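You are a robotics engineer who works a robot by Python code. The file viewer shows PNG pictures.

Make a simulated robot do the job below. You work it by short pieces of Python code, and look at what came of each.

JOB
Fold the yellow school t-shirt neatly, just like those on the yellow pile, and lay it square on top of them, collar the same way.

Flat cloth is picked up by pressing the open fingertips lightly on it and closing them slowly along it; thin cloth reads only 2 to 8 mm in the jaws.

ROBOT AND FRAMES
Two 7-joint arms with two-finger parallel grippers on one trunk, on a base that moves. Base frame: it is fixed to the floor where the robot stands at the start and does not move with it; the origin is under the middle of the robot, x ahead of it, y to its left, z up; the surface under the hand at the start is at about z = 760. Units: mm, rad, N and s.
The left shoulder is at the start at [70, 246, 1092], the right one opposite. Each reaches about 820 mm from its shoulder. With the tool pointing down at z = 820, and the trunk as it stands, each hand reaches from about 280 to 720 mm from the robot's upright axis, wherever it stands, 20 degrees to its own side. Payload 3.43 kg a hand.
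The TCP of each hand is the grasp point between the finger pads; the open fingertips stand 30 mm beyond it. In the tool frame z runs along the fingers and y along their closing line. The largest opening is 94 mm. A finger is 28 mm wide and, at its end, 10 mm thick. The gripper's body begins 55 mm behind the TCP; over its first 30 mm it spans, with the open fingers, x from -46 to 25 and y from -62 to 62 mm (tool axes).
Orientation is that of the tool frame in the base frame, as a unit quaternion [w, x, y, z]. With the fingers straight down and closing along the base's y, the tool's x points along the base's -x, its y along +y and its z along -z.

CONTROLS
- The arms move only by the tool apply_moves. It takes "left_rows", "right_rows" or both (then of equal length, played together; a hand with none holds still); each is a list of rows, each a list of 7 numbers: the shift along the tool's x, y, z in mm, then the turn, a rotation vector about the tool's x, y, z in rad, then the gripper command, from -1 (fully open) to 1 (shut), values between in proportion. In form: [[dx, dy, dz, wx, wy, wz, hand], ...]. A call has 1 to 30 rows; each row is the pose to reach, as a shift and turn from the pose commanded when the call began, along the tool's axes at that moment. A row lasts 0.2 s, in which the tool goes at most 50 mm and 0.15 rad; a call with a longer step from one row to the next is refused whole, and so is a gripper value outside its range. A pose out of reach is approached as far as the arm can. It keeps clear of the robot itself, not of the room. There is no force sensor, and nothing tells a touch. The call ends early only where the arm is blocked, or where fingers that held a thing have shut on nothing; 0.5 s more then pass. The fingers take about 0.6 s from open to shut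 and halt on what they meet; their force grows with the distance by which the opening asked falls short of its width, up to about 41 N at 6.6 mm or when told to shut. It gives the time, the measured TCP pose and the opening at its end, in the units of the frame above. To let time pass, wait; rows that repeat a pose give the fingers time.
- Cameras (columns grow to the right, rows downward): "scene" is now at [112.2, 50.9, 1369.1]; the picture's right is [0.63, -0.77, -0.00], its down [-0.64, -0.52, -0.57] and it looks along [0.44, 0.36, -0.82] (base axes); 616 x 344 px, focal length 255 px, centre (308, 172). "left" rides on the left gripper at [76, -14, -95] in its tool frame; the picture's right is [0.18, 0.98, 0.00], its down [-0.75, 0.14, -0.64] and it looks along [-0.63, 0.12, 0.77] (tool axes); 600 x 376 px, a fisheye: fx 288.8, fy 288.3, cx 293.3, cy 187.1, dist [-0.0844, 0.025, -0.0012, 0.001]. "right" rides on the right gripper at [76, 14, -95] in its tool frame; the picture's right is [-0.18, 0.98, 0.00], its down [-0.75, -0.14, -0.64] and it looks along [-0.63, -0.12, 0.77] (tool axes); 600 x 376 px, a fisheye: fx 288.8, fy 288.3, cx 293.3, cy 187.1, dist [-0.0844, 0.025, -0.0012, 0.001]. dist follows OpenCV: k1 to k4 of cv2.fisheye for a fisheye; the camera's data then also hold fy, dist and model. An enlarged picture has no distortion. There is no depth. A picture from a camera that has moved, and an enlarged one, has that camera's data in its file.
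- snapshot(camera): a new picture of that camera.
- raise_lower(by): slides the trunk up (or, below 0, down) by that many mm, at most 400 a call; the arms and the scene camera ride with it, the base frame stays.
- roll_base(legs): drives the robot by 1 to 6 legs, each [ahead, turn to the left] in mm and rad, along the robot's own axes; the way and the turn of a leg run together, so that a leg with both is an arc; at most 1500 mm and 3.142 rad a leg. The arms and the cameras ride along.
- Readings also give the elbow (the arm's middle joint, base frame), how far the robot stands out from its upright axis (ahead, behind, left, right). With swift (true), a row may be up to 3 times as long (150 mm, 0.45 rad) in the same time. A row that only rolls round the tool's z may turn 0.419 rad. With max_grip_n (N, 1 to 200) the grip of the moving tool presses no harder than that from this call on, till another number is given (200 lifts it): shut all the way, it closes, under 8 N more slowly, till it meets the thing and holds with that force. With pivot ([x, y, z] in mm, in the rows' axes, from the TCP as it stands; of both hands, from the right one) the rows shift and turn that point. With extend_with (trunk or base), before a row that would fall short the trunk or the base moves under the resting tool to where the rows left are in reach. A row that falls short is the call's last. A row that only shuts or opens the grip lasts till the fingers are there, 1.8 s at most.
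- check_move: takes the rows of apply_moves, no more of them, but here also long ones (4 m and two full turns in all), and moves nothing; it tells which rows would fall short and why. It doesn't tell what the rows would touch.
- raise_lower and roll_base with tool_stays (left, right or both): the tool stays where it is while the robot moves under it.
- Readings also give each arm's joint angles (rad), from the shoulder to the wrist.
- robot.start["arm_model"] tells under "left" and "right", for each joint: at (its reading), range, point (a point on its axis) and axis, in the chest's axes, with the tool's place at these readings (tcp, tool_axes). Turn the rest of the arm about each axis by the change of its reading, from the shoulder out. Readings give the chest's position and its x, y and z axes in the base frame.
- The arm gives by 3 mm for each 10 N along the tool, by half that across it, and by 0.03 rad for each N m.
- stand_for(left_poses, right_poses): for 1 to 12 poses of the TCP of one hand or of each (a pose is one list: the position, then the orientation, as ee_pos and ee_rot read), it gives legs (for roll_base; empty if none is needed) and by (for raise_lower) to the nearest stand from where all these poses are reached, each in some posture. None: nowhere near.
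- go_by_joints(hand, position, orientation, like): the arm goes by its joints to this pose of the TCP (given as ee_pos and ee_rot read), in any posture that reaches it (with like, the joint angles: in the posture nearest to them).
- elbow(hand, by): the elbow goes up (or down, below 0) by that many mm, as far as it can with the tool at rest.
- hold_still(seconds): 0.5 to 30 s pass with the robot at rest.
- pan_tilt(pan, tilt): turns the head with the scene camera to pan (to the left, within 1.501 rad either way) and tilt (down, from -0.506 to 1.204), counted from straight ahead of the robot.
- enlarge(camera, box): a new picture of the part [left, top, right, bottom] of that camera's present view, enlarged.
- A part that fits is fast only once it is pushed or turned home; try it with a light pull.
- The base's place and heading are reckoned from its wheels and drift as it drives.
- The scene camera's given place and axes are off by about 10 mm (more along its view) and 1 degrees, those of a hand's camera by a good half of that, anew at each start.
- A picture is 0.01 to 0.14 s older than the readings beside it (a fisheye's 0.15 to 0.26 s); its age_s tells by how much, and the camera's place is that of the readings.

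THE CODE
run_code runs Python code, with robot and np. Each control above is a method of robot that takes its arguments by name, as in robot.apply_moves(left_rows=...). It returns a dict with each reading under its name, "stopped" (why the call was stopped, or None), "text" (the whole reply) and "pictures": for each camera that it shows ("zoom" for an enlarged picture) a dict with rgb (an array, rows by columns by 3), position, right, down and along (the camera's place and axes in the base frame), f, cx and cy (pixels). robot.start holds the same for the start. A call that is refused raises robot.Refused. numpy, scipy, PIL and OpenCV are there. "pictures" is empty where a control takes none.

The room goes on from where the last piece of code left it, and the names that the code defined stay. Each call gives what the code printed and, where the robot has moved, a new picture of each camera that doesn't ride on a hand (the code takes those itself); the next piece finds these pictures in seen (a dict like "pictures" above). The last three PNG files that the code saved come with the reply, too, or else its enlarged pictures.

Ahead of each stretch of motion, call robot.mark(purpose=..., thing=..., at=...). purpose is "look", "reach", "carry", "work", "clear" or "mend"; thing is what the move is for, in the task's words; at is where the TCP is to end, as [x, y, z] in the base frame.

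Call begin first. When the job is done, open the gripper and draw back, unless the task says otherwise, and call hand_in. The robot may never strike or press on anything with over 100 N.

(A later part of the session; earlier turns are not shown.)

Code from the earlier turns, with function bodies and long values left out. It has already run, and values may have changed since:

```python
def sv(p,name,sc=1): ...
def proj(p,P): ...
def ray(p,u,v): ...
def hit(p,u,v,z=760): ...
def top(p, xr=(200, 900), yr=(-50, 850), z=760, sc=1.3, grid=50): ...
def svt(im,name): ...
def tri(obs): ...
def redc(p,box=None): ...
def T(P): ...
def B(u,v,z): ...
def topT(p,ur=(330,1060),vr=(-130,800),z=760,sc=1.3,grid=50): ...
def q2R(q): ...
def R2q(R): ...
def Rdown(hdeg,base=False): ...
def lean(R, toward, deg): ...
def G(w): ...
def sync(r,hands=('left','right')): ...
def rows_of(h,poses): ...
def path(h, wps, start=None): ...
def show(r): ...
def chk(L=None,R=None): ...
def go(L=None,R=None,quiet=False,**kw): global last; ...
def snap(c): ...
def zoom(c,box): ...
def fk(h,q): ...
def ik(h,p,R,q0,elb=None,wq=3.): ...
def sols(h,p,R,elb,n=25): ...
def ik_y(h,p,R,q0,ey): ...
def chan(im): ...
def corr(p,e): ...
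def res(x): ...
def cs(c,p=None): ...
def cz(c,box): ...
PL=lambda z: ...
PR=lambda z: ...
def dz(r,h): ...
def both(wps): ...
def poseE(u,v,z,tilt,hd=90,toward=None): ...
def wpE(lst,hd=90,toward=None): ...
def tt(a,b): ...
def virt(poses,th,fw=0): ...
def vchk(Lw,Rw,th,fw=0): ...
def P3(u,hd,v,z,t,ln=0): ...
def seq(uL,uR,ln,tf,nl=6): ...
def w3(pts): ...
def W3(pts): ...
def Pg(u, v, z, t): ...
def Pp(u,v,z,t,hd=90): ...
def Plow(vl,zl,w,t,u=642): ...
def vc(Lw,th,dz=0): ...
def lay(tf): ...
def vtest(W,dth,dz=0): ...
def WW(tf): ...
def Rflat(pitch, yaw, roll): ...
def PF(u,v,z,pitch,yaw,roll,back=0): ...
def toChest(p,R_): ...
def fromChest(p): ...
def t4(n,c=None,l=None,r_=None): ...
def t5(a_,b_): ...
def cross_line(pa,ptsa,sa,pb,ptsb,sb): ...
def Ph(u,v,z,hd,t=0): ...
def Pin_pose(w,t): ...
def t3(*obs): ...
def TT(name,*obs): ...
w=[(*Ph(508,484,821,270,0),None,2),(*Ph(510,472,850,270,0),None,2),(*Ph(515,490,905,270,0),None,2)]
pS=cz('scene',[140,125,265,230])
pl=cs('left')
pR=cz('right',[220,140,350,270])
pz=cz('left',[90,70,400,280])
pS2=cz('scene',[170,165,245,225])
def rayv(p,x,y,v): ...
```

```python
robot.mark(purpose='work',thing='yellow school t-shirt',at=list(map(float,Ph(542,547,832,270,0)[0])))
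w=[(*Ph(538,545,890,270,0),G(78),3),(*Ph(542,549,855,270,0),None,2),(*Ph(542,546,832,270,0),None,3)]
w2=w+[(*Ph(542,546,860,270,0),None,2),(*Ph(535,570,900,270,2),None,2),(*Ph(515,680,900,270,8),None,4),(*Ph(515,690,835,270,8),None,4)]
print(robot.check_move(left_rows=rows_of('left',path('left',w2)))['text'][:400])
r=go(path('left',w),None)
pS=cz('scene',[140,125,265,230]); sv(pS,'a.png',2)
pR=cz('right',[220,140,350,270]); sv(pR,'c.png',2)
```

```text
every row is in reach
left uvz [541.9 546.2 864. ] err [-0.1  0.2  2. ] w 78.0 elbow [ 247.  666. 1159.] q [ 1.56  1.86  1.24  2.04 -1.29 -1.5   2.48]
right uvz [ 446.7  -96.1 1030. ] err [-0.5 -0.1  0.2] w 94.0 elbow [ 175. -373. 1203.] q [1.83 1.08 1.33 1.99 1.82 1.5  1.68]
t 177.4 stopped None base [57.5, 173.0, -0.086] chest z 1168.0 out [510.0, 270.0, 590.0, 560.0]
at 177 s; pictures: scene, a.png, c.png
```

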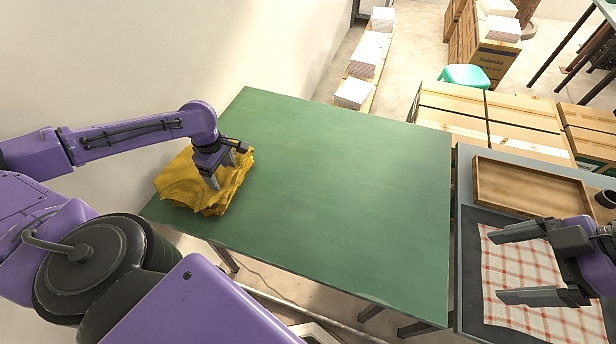

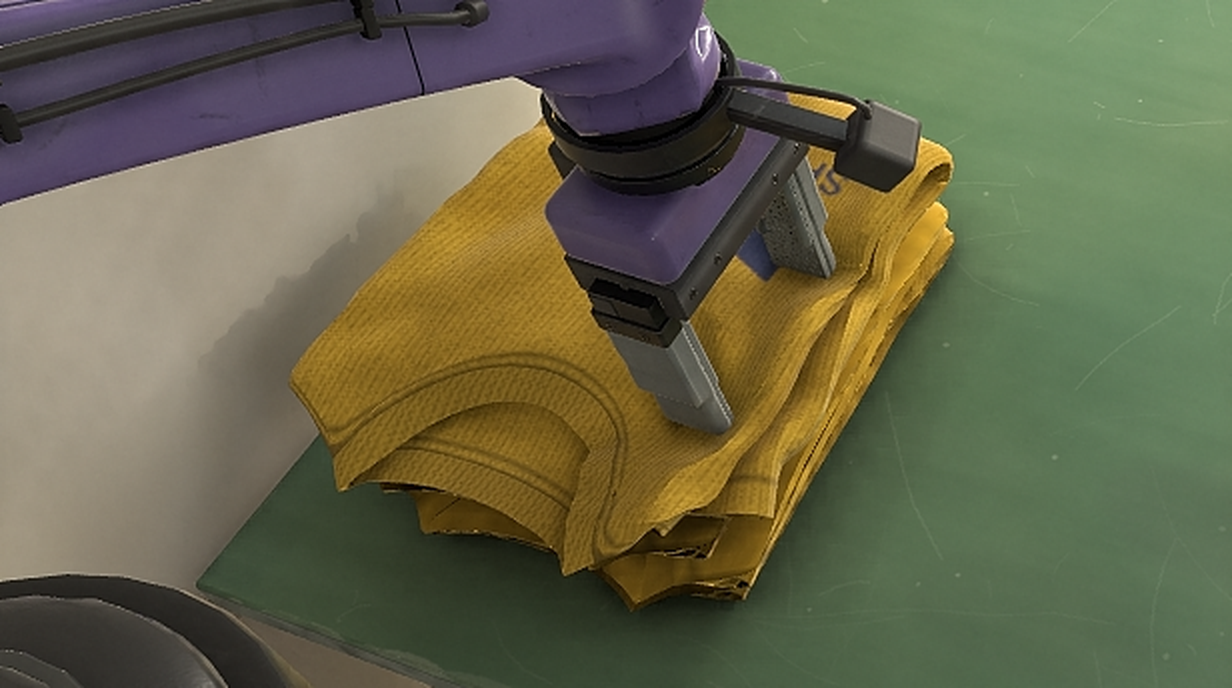

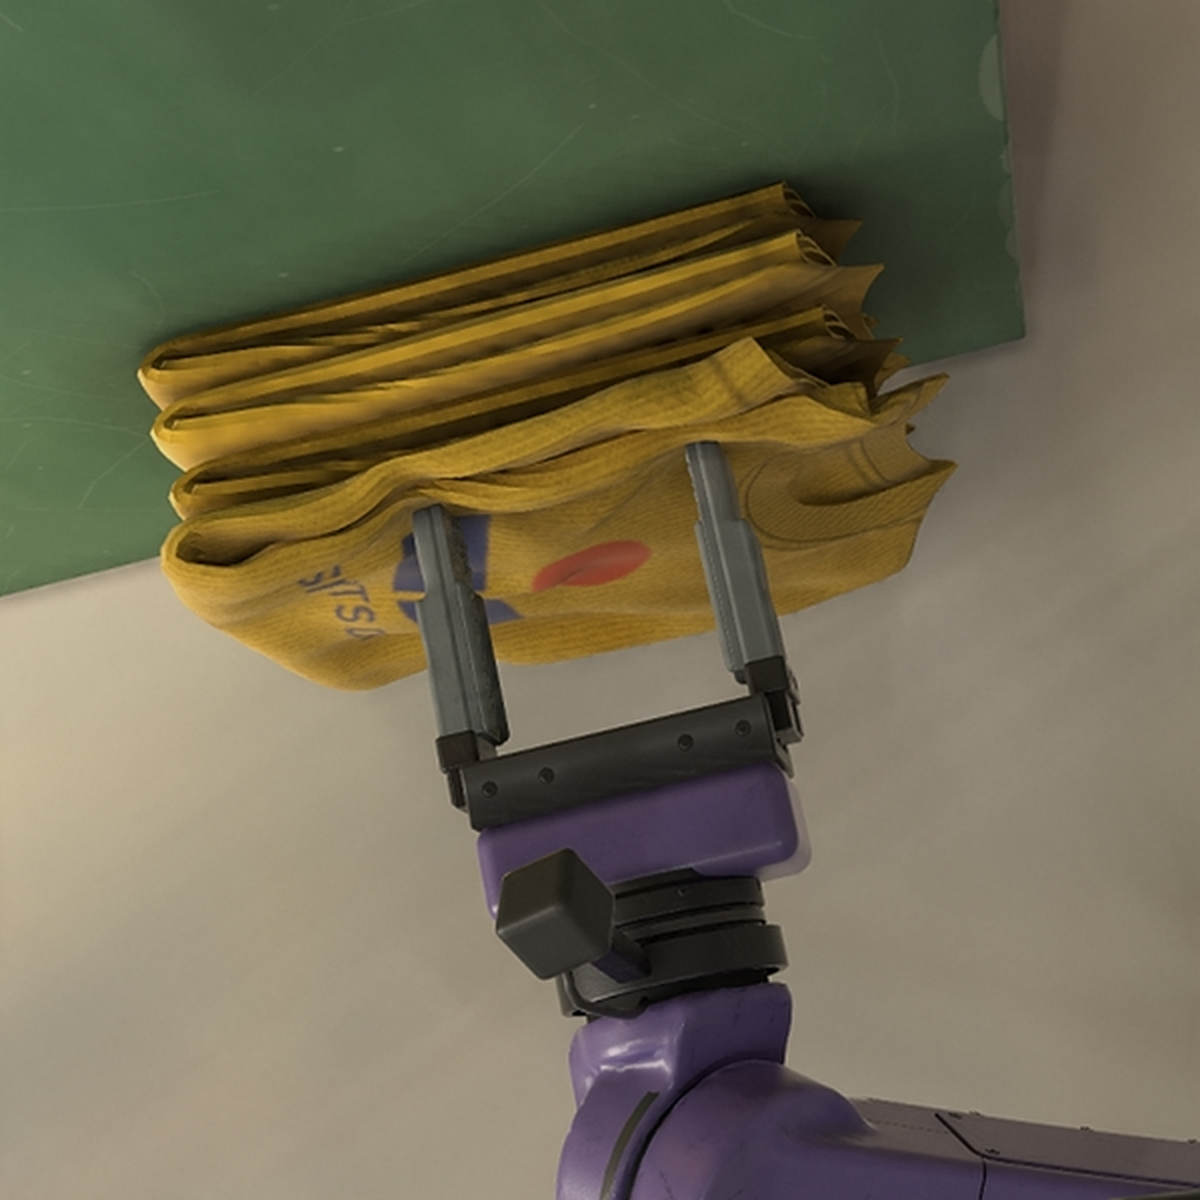

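```python
robot.mark(purpose='work',thing='yellow school t-shirt',at=list(map(float,Ph(515,688,835,270,8)[0])))
w=[(*Ph(542,546,860,270,0),None,2),(*Ph(535,570,895,270,2),None,2),(*Ph(515,684,895,270,8),None,4)]
r=go(path('left',w),None)
pS=cz('scene',[140,125,265,230]); sv(pS,'a.png',2)
pl=cs('left'); sv(pl,'b.png',2)
pR=cz('right',[220,140,350,270]); sv(pR,'c.png',2)
```

```text
left uvz [514.8 680.  924.5] err [-0.2  0.1 -0.2] w 78.2 elbow [ 182.  664. 1160.] q [ 1.59  2.09  1.4   1.92 -1.23 -1.74  2.24]
right uvz [ 447.2  -95.9 1029.8] err [0.  0.1 0. ] w 94.0 elbow [ 175. -373. 1203.] q [1.83 1.08 1.33 1.99 1.82 1.5  1.68]
t 179.6 stopped None base [57.5, 173.0, -0.086] chest z 1167.9 out [510.0, 270.0, 660.0, 560.0]
at 180 s; pictures: scene, a.png, b.png, c.png
```

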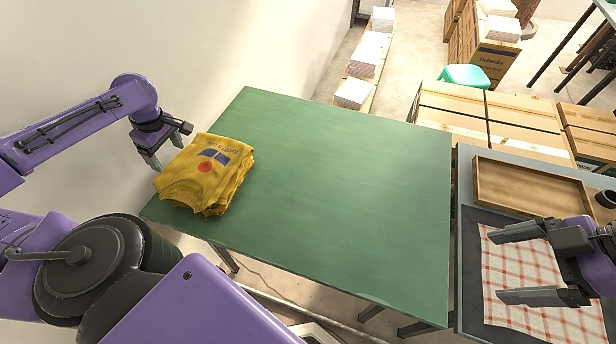

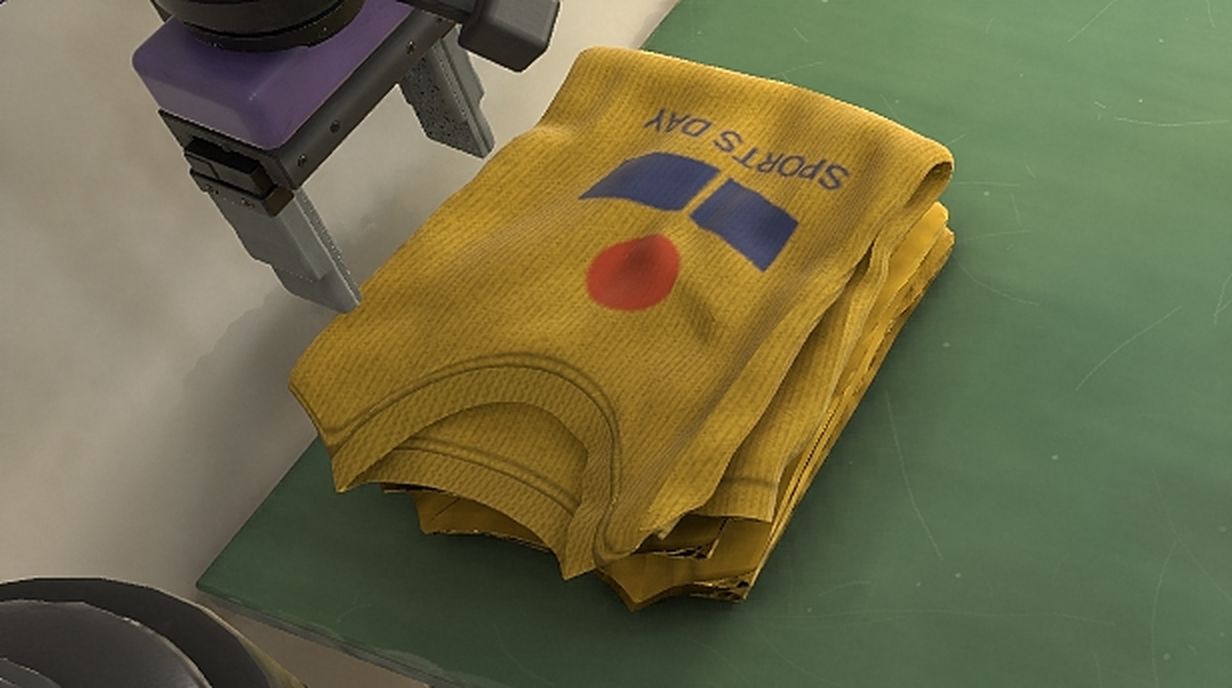

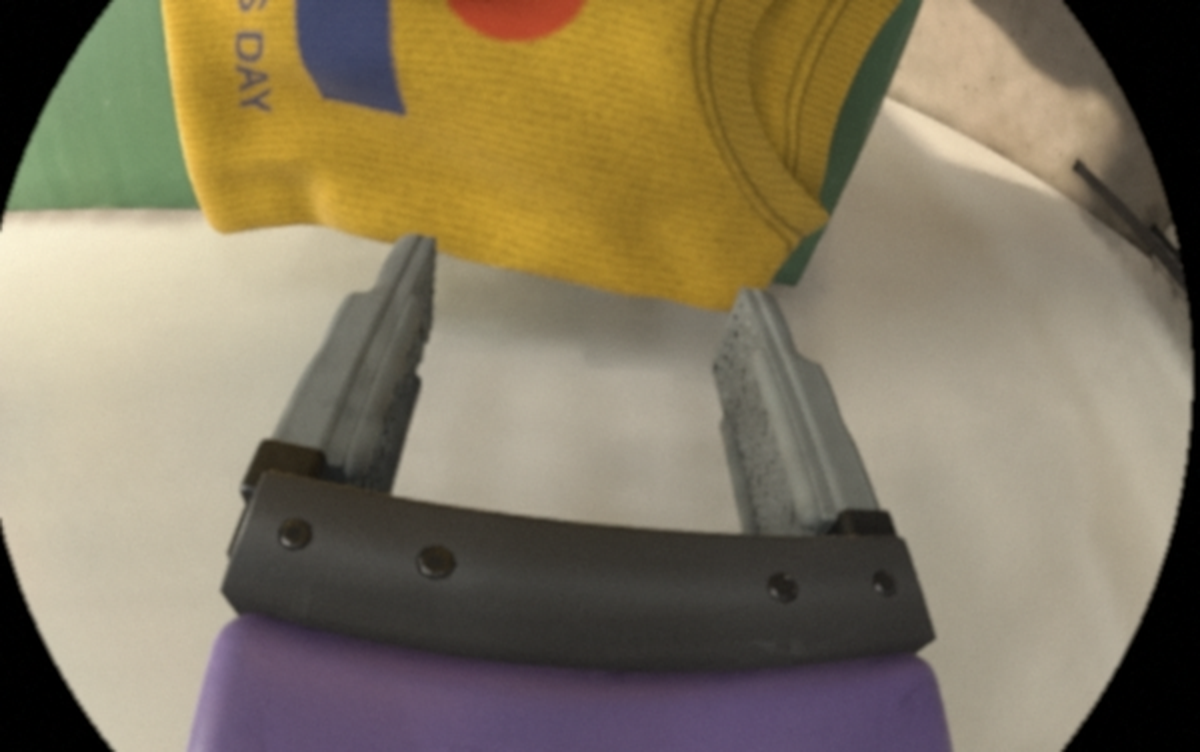

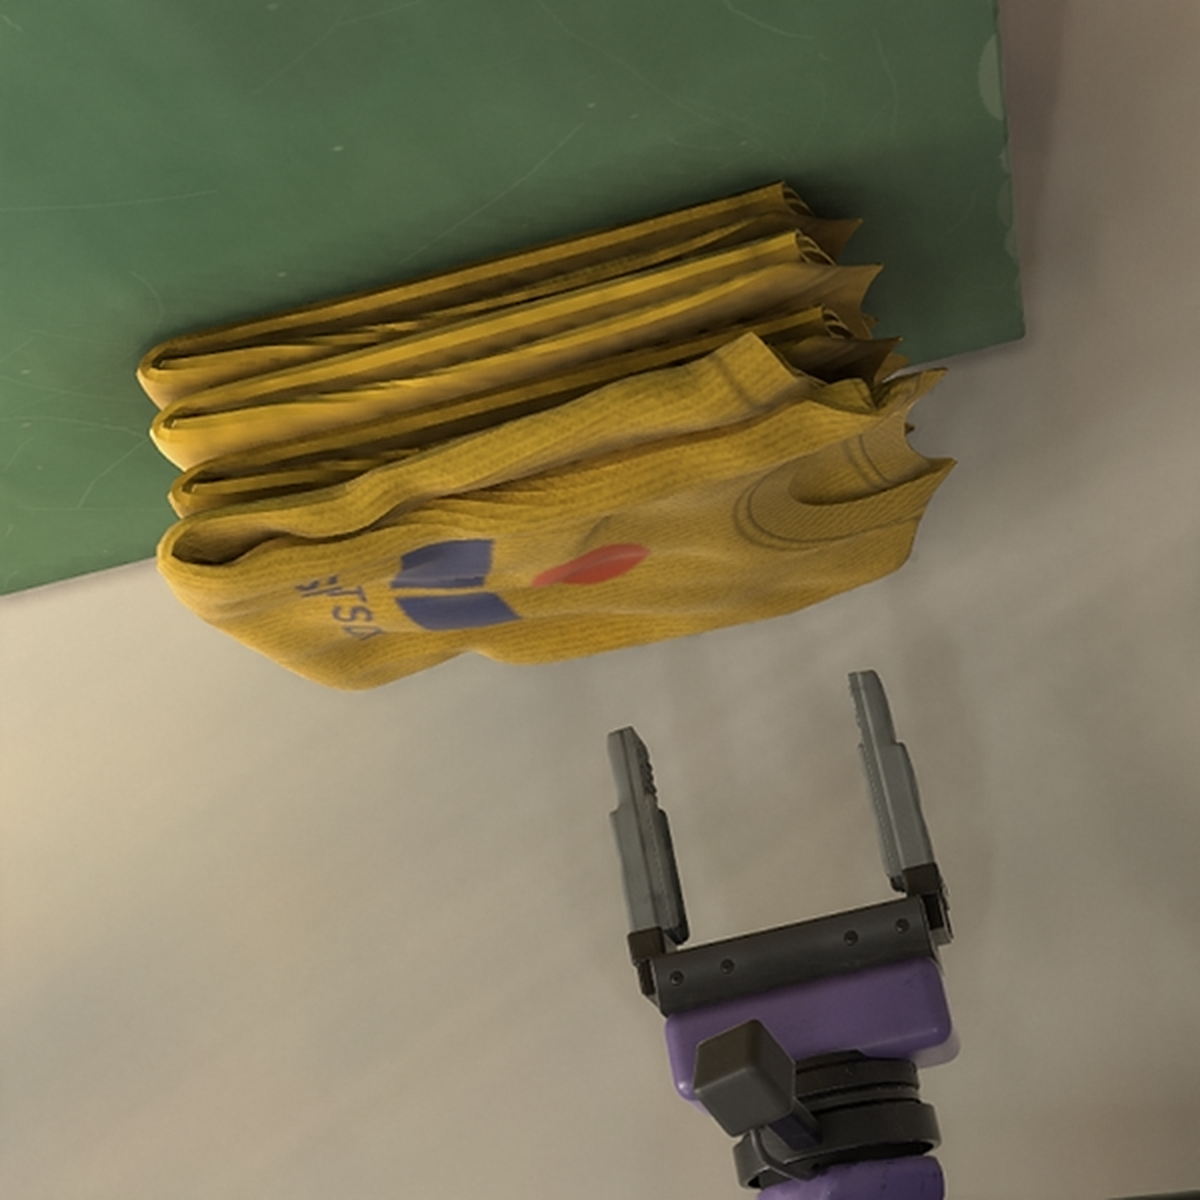

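```python
w=[(*Ph(518,688,860,270,6),None,2),(*Ph(519,687,833,270,5),None,3)]
w2=[(*Ph(519,687,862,270,5),None,2),(*Ph(545,687,885,270,5),None,1),(*Ph(610,687,880,270,5),None,2),(*Ph(614,687,855,270,5),None,1),(*Ph(614,687,832,270,5),None,3)]
print(robot.check_move(left_rows=rows_of('left',path('left',w+w2)))['text'][:400])
r=go(path('left',w),None)
pS=cz('scene',[140,125,265,230]); sv(pS,'a.png',2)
pR=cz('right',[220,140,350,270]); sv(pR,'c.png',2)
```

```text
every row is in reach
left uvz [518.5 684.3 865. ] err [-0.5 -0.   2.1] w 78.0 elbow [ 196.  665. 1150.] q [ 1.66  2.04  1.19  1.82 -1.33 -1.54  2.13]
right uvz [ 446.6  -96.3 1029.9] err [-0.6 -0.3  0.1] w 94.0 elbow [ 175. -373. 1204.] q [1.83 1.08 1.33 1.99 1.81 1.49 1.68]
t 181.2 stopped None base [57.5, 173.0, -0.086] chest z 1169.5 out [510.0, 270.0, 670.0, 560.0]
at 182 s; pictures: scene, a.png, c.png
```

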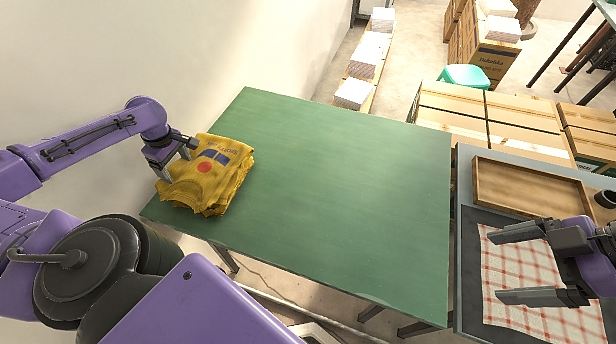

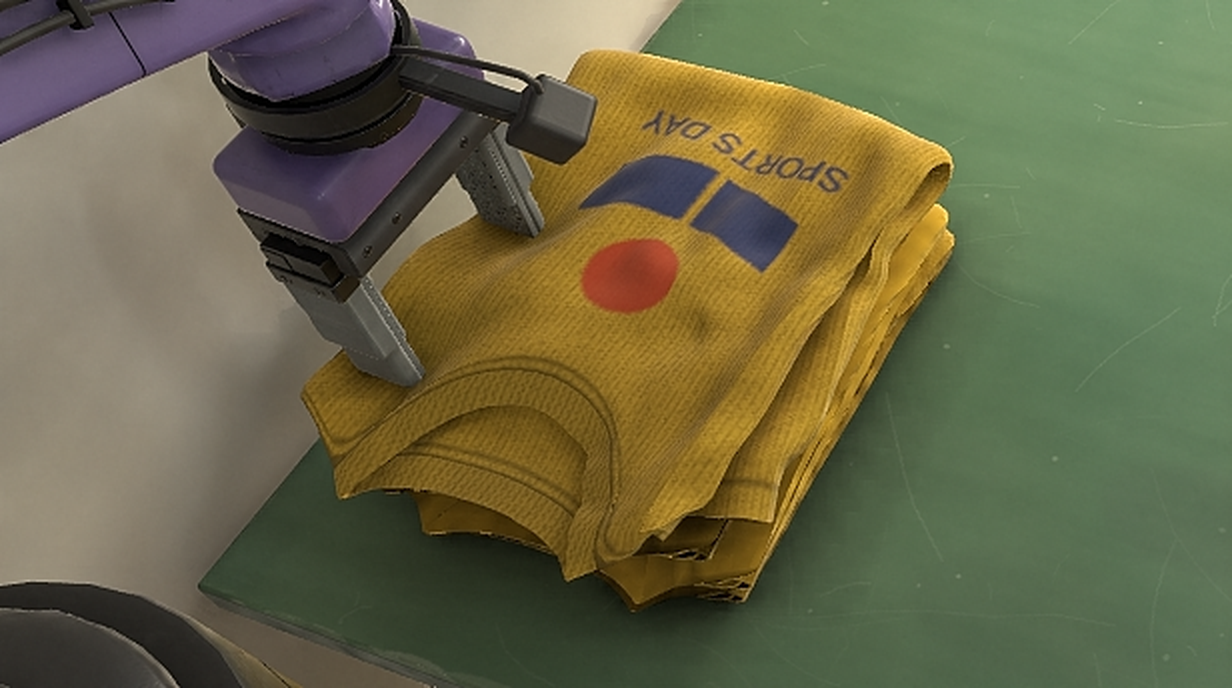

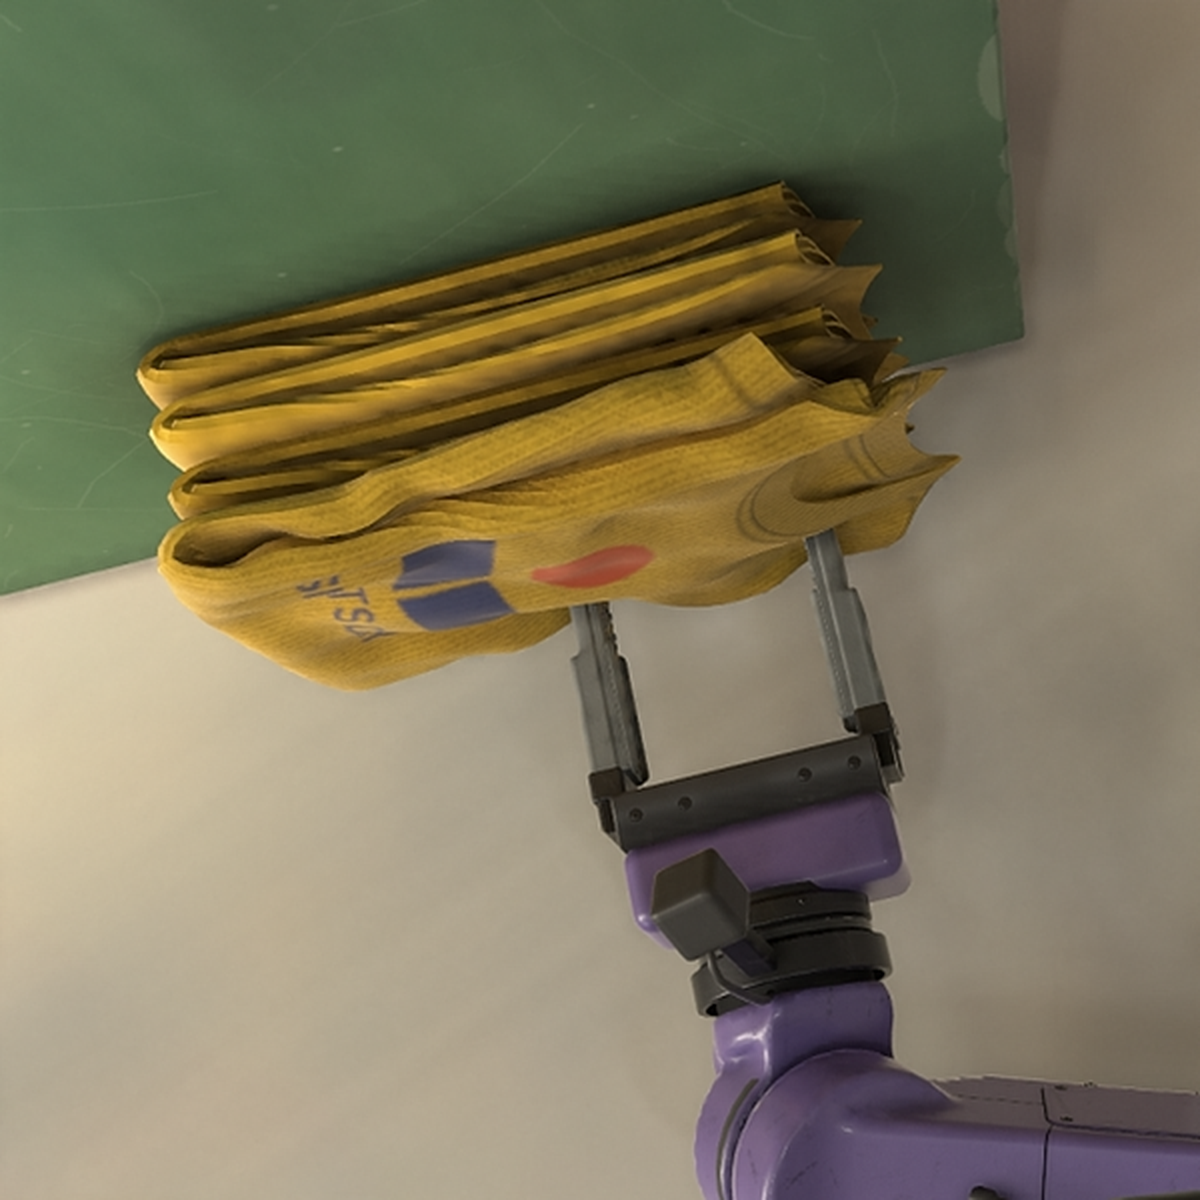

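```python
robot.mark(purpose='work',thing='yellow school t-shirt',at=list(map(float,Ph(631,686,831,270,5)[0])))
w2=[(*Ph(519,687,862,270,5),None,2),(*Ph(548,687,885,270,5),None,1),(*Ph(622,686,882,270,5),G(50),3),(*Ph(631,686,858,270,5),None,1),(*Ph(631,686,831,270,5),None,3)]
w3=[(*Ph(631,686,862,270,5),None,2),(*Ph(615,675,905,262,5),G(70),2),(*Ph(540,640,1000,215,3),-1,6)]
print(robot.check_move(left_rows=rows_of('left',path('left',w2+w3)))['text'][:400])
r=go(path('left',w2),None)
robot.mark(purpose='clear',thing='yellow school t-shirt',at=list(map(float,Ph(540,640,1000,215,3)[0])))
r=go(path('left',w3),None)
pS=cz('scene',[140,125,265,230]); sv(pS,'a.png',2)
pl=cs('left'); sv(pl,'b.png',2)
pR=cz('right',[220,140,350,270]); sv(pR,'c.png',2)
```

```text
every row is in reach
left uvz [630.9 683.4 863.2] err [-0.1 -0.   2.3] w 48.8 elbow [ 313.  652. 1159.] q [ 1.61  1.63  1.2   1.4  -1.18 -1.48  2.07]
right uvz [ 446.6  -96.4 1029.8] err [-0.6 -0.4  0. ] w 94.0 elbow [ 175. -373. 1204.] q [1.83 1.08 1.33 1.99 1.81 1.49 1.68]
t 184.3 stopped None base [57.5, 173.0, -0.086] chest z 1169.5 out [510.0, 270.0, 700.0, 560.0]
left uvz [ 540.1  638.8 1029.8] err [ 0.1  0.3 -0.2] w 93.6 elbow [ 213.  667. 1151.] q [ 1.78  1.99  1.58  1.92 -0.84 -2.24  1.61]
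right uvz [ 447.2  -95.9 1029.8] err [0.  0.1 0. ] w 94.0 elbow [ 175. -373. 1204.] q [1.83 1.08 1.33 1.99 1.81 1.49 1.68]
t 186.9 stopped None base [57.5, 173.0, -0.086] chest z 1169.5 out [510.0, 270.0, 640.0, 560.0]
at 187 s; pictures: scene, a.png, b.png, c.png
```

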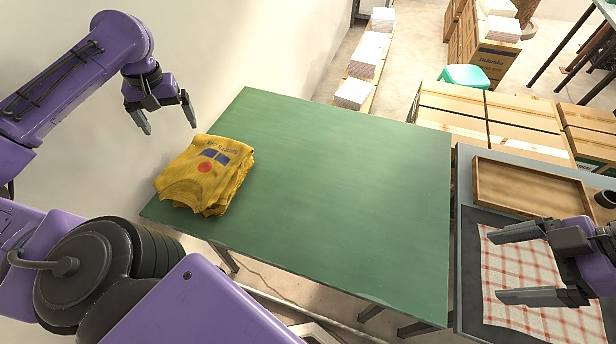

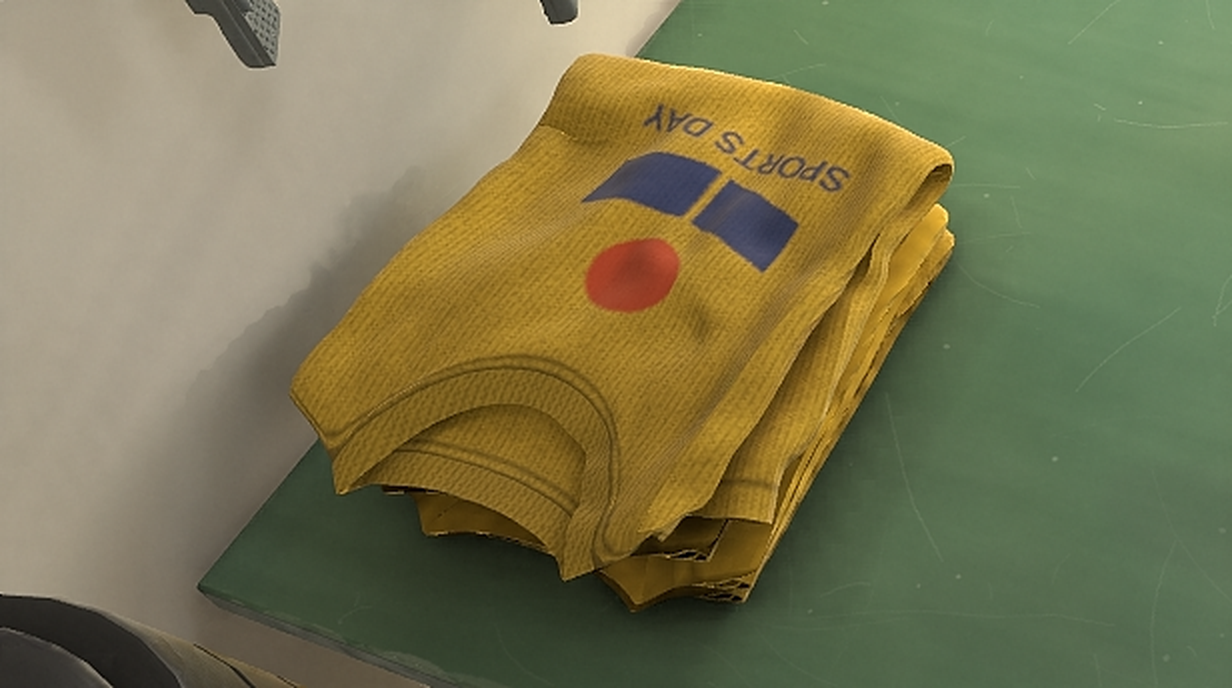

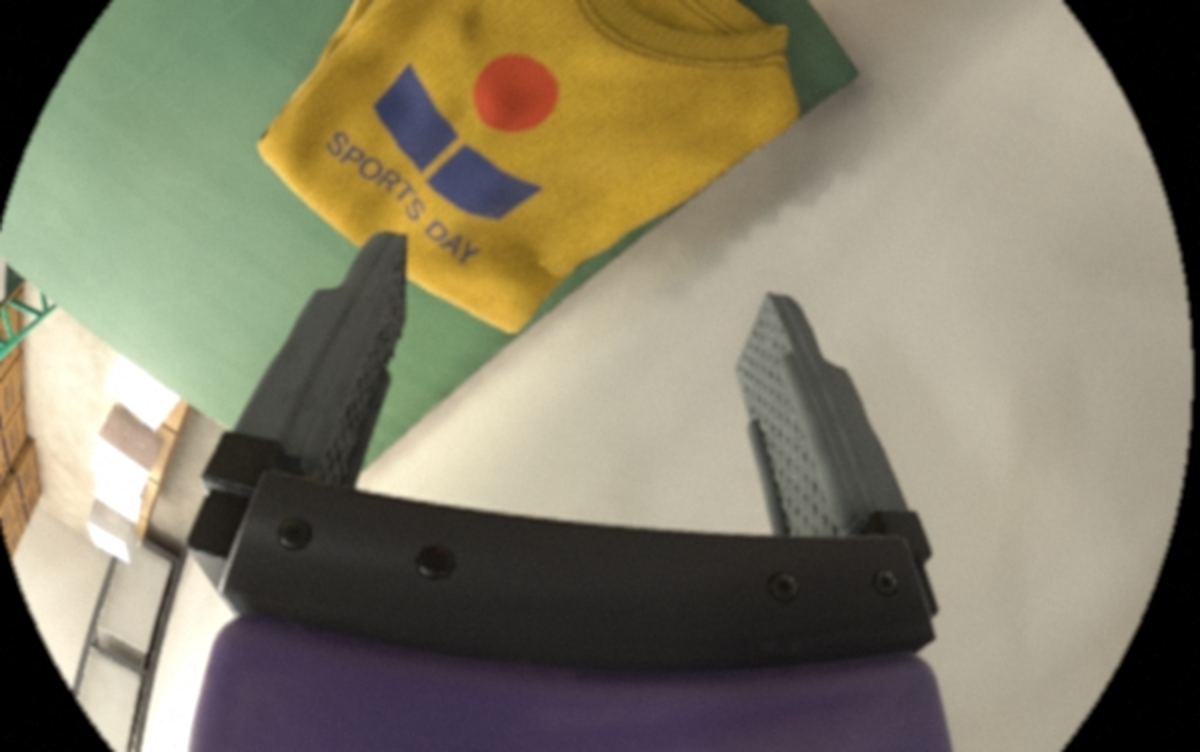

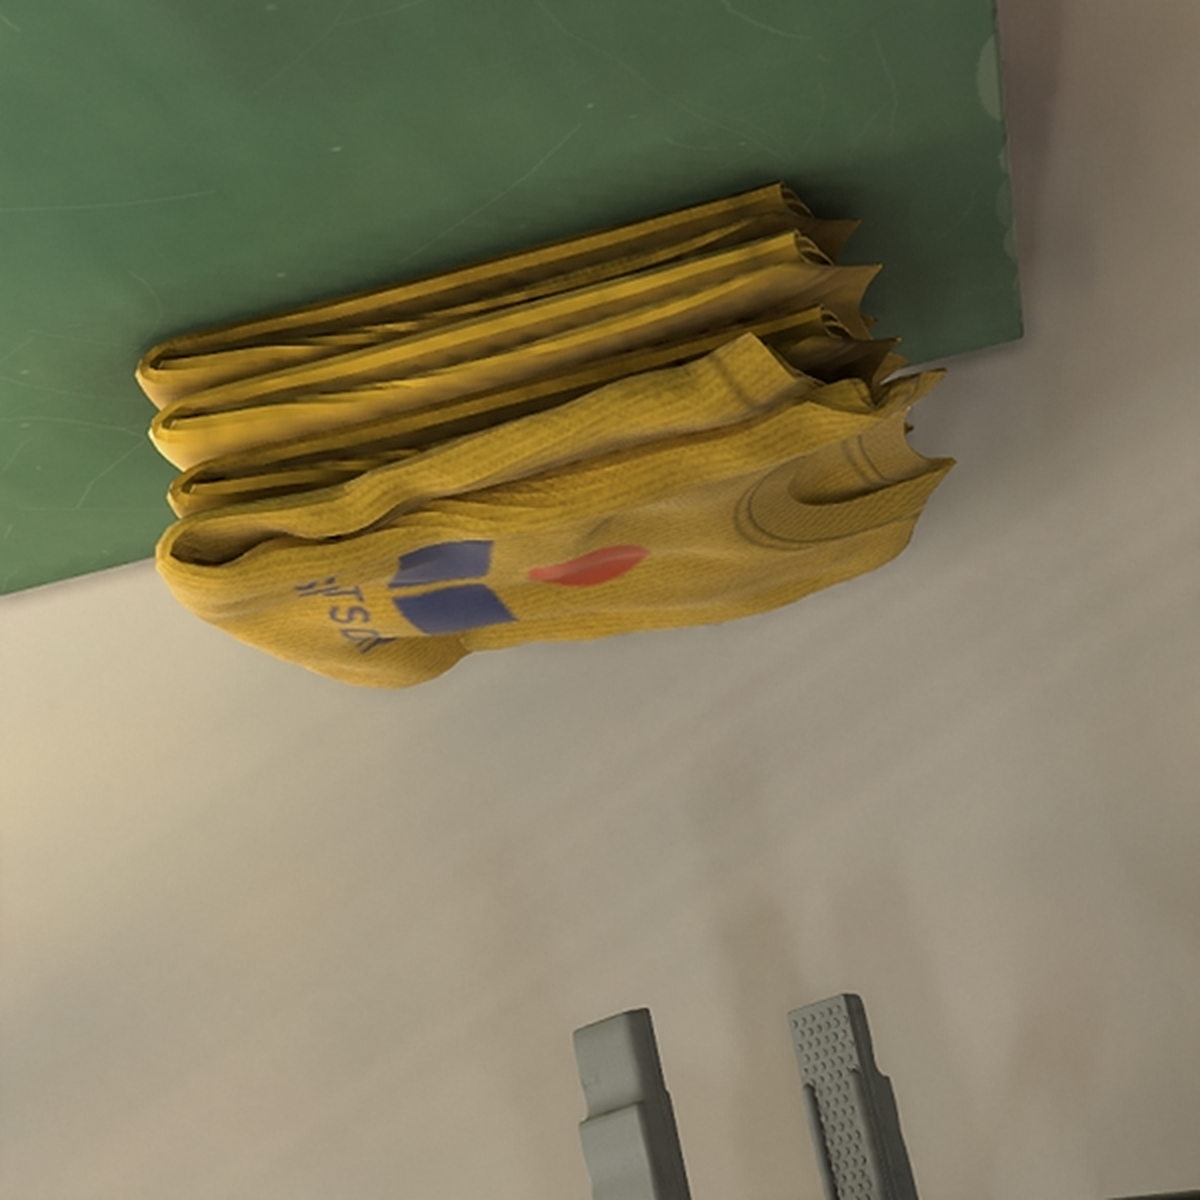

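```python
TT('R collar tip',(pS,563,582),(pR,946,370))
TT('L collar tip',(pS,339,495),(pR,956,459),(pl,786,26))
TT('R shoulder',(pS,663,540),(pR,861,379))
TT('L shoulder',(pS,291,390),(pl,800,115))
TT('R hem',(pS,770,523),(pR,752,333))
TT('R fold',(pS,951,163),(pR,160,552),(pl,260,148))
TT('L fold',(pS,585,56),(pl,514,331))
TT('red c',(pS,632,275),(pl,516,93),(pR,588,565))
TT('pile top R sh',(pS,708,558),(pR,822,307))
for xy in [(300,667),(390,688),(440,673),(470,653),(560,641),(700,625),(790,603),(900,557)]:
    print('left edge',xy,rayv(pR,*xy,710))
pz=cz('left',[100,0,440,190]); sv(pz,'a.png',2)
t=topT(pS,ur=(390,730),vr=(470,780),z=842,sc=2.5,grid=25); svt(t,'b.png')
svt(topT(pz,ur=(390,730),vr=(470,780),z=842,sc=2.5,grid=25),'c.png')
```

```text
R collar tip [417.3 563.5 827.7] [3.1 3.1]
L collar tip [419.4 676.8 827.8] [2.5 3.3 1.5]
R shoulder [444.8 531.9 833.6] [2.4 2.4]
L shoulder [447.3 716.4 843.9] [1.3 1.3]
R hem [472.5 501.8 820.1] [2.9 2.9]
R fold [667.4 511.6 837.7] [2.7 4.  1.4]
L fold [661.6 710.9 844.8] [0.4 0.4]
red c [549.4 608.3 850.4] [2.1 2.6 4.7]
pile top R sh [451.5 522.4 811. ] [1.9 1.9]
left edge (300, 667) [687. 710. 838.]
left edge (390, 688) [653. 710. 854.]
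left edge (440, 673) [633. 710. 853.]
left edge (470, 653) [620. 710. 848.]
left edge (560, 641) [585. 710. 852.]
left edge (700, 625) [531. 710. 859.]
left edge (790, 603) [496. 710. 859.]
left edge (900, 557) [452. 710. 852.]
at 187 s; pictures: a.png, b.png, c.png
```

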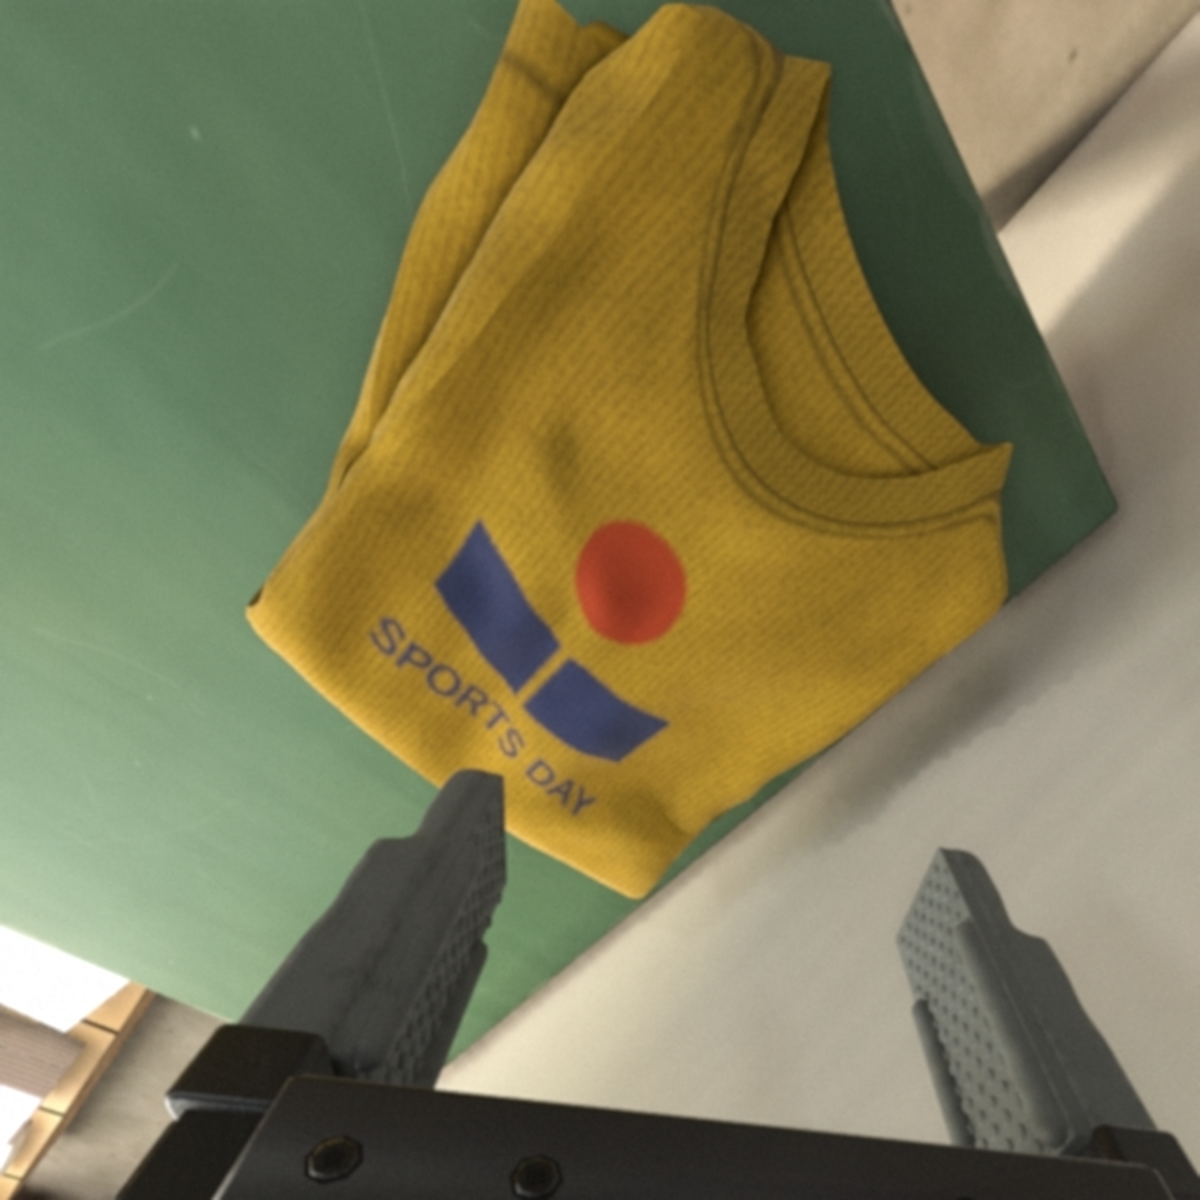

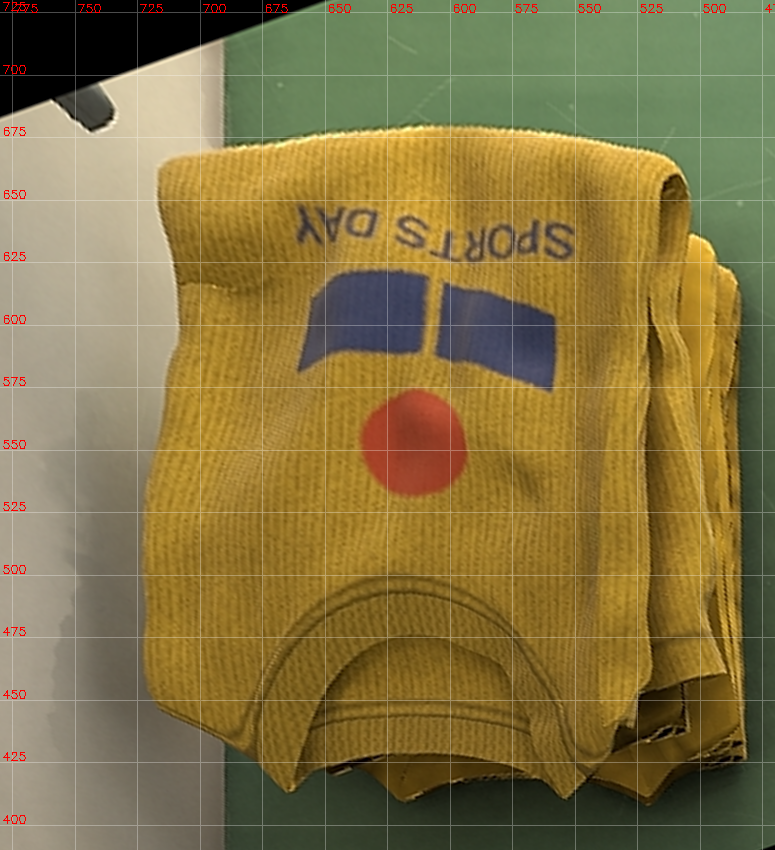

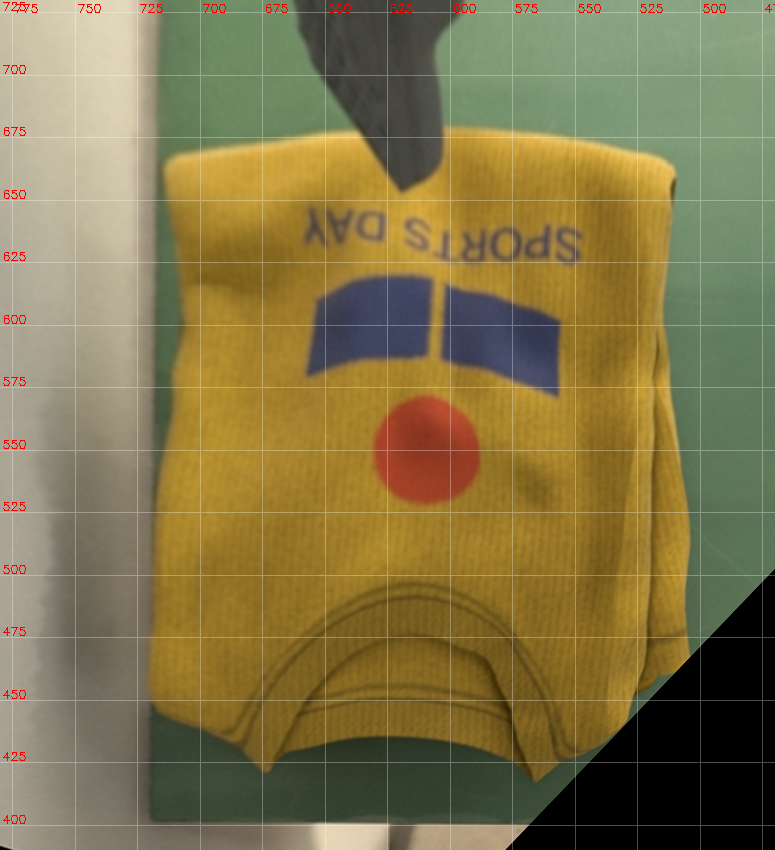

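Request:
hand_in()

```text
Handed in.
```

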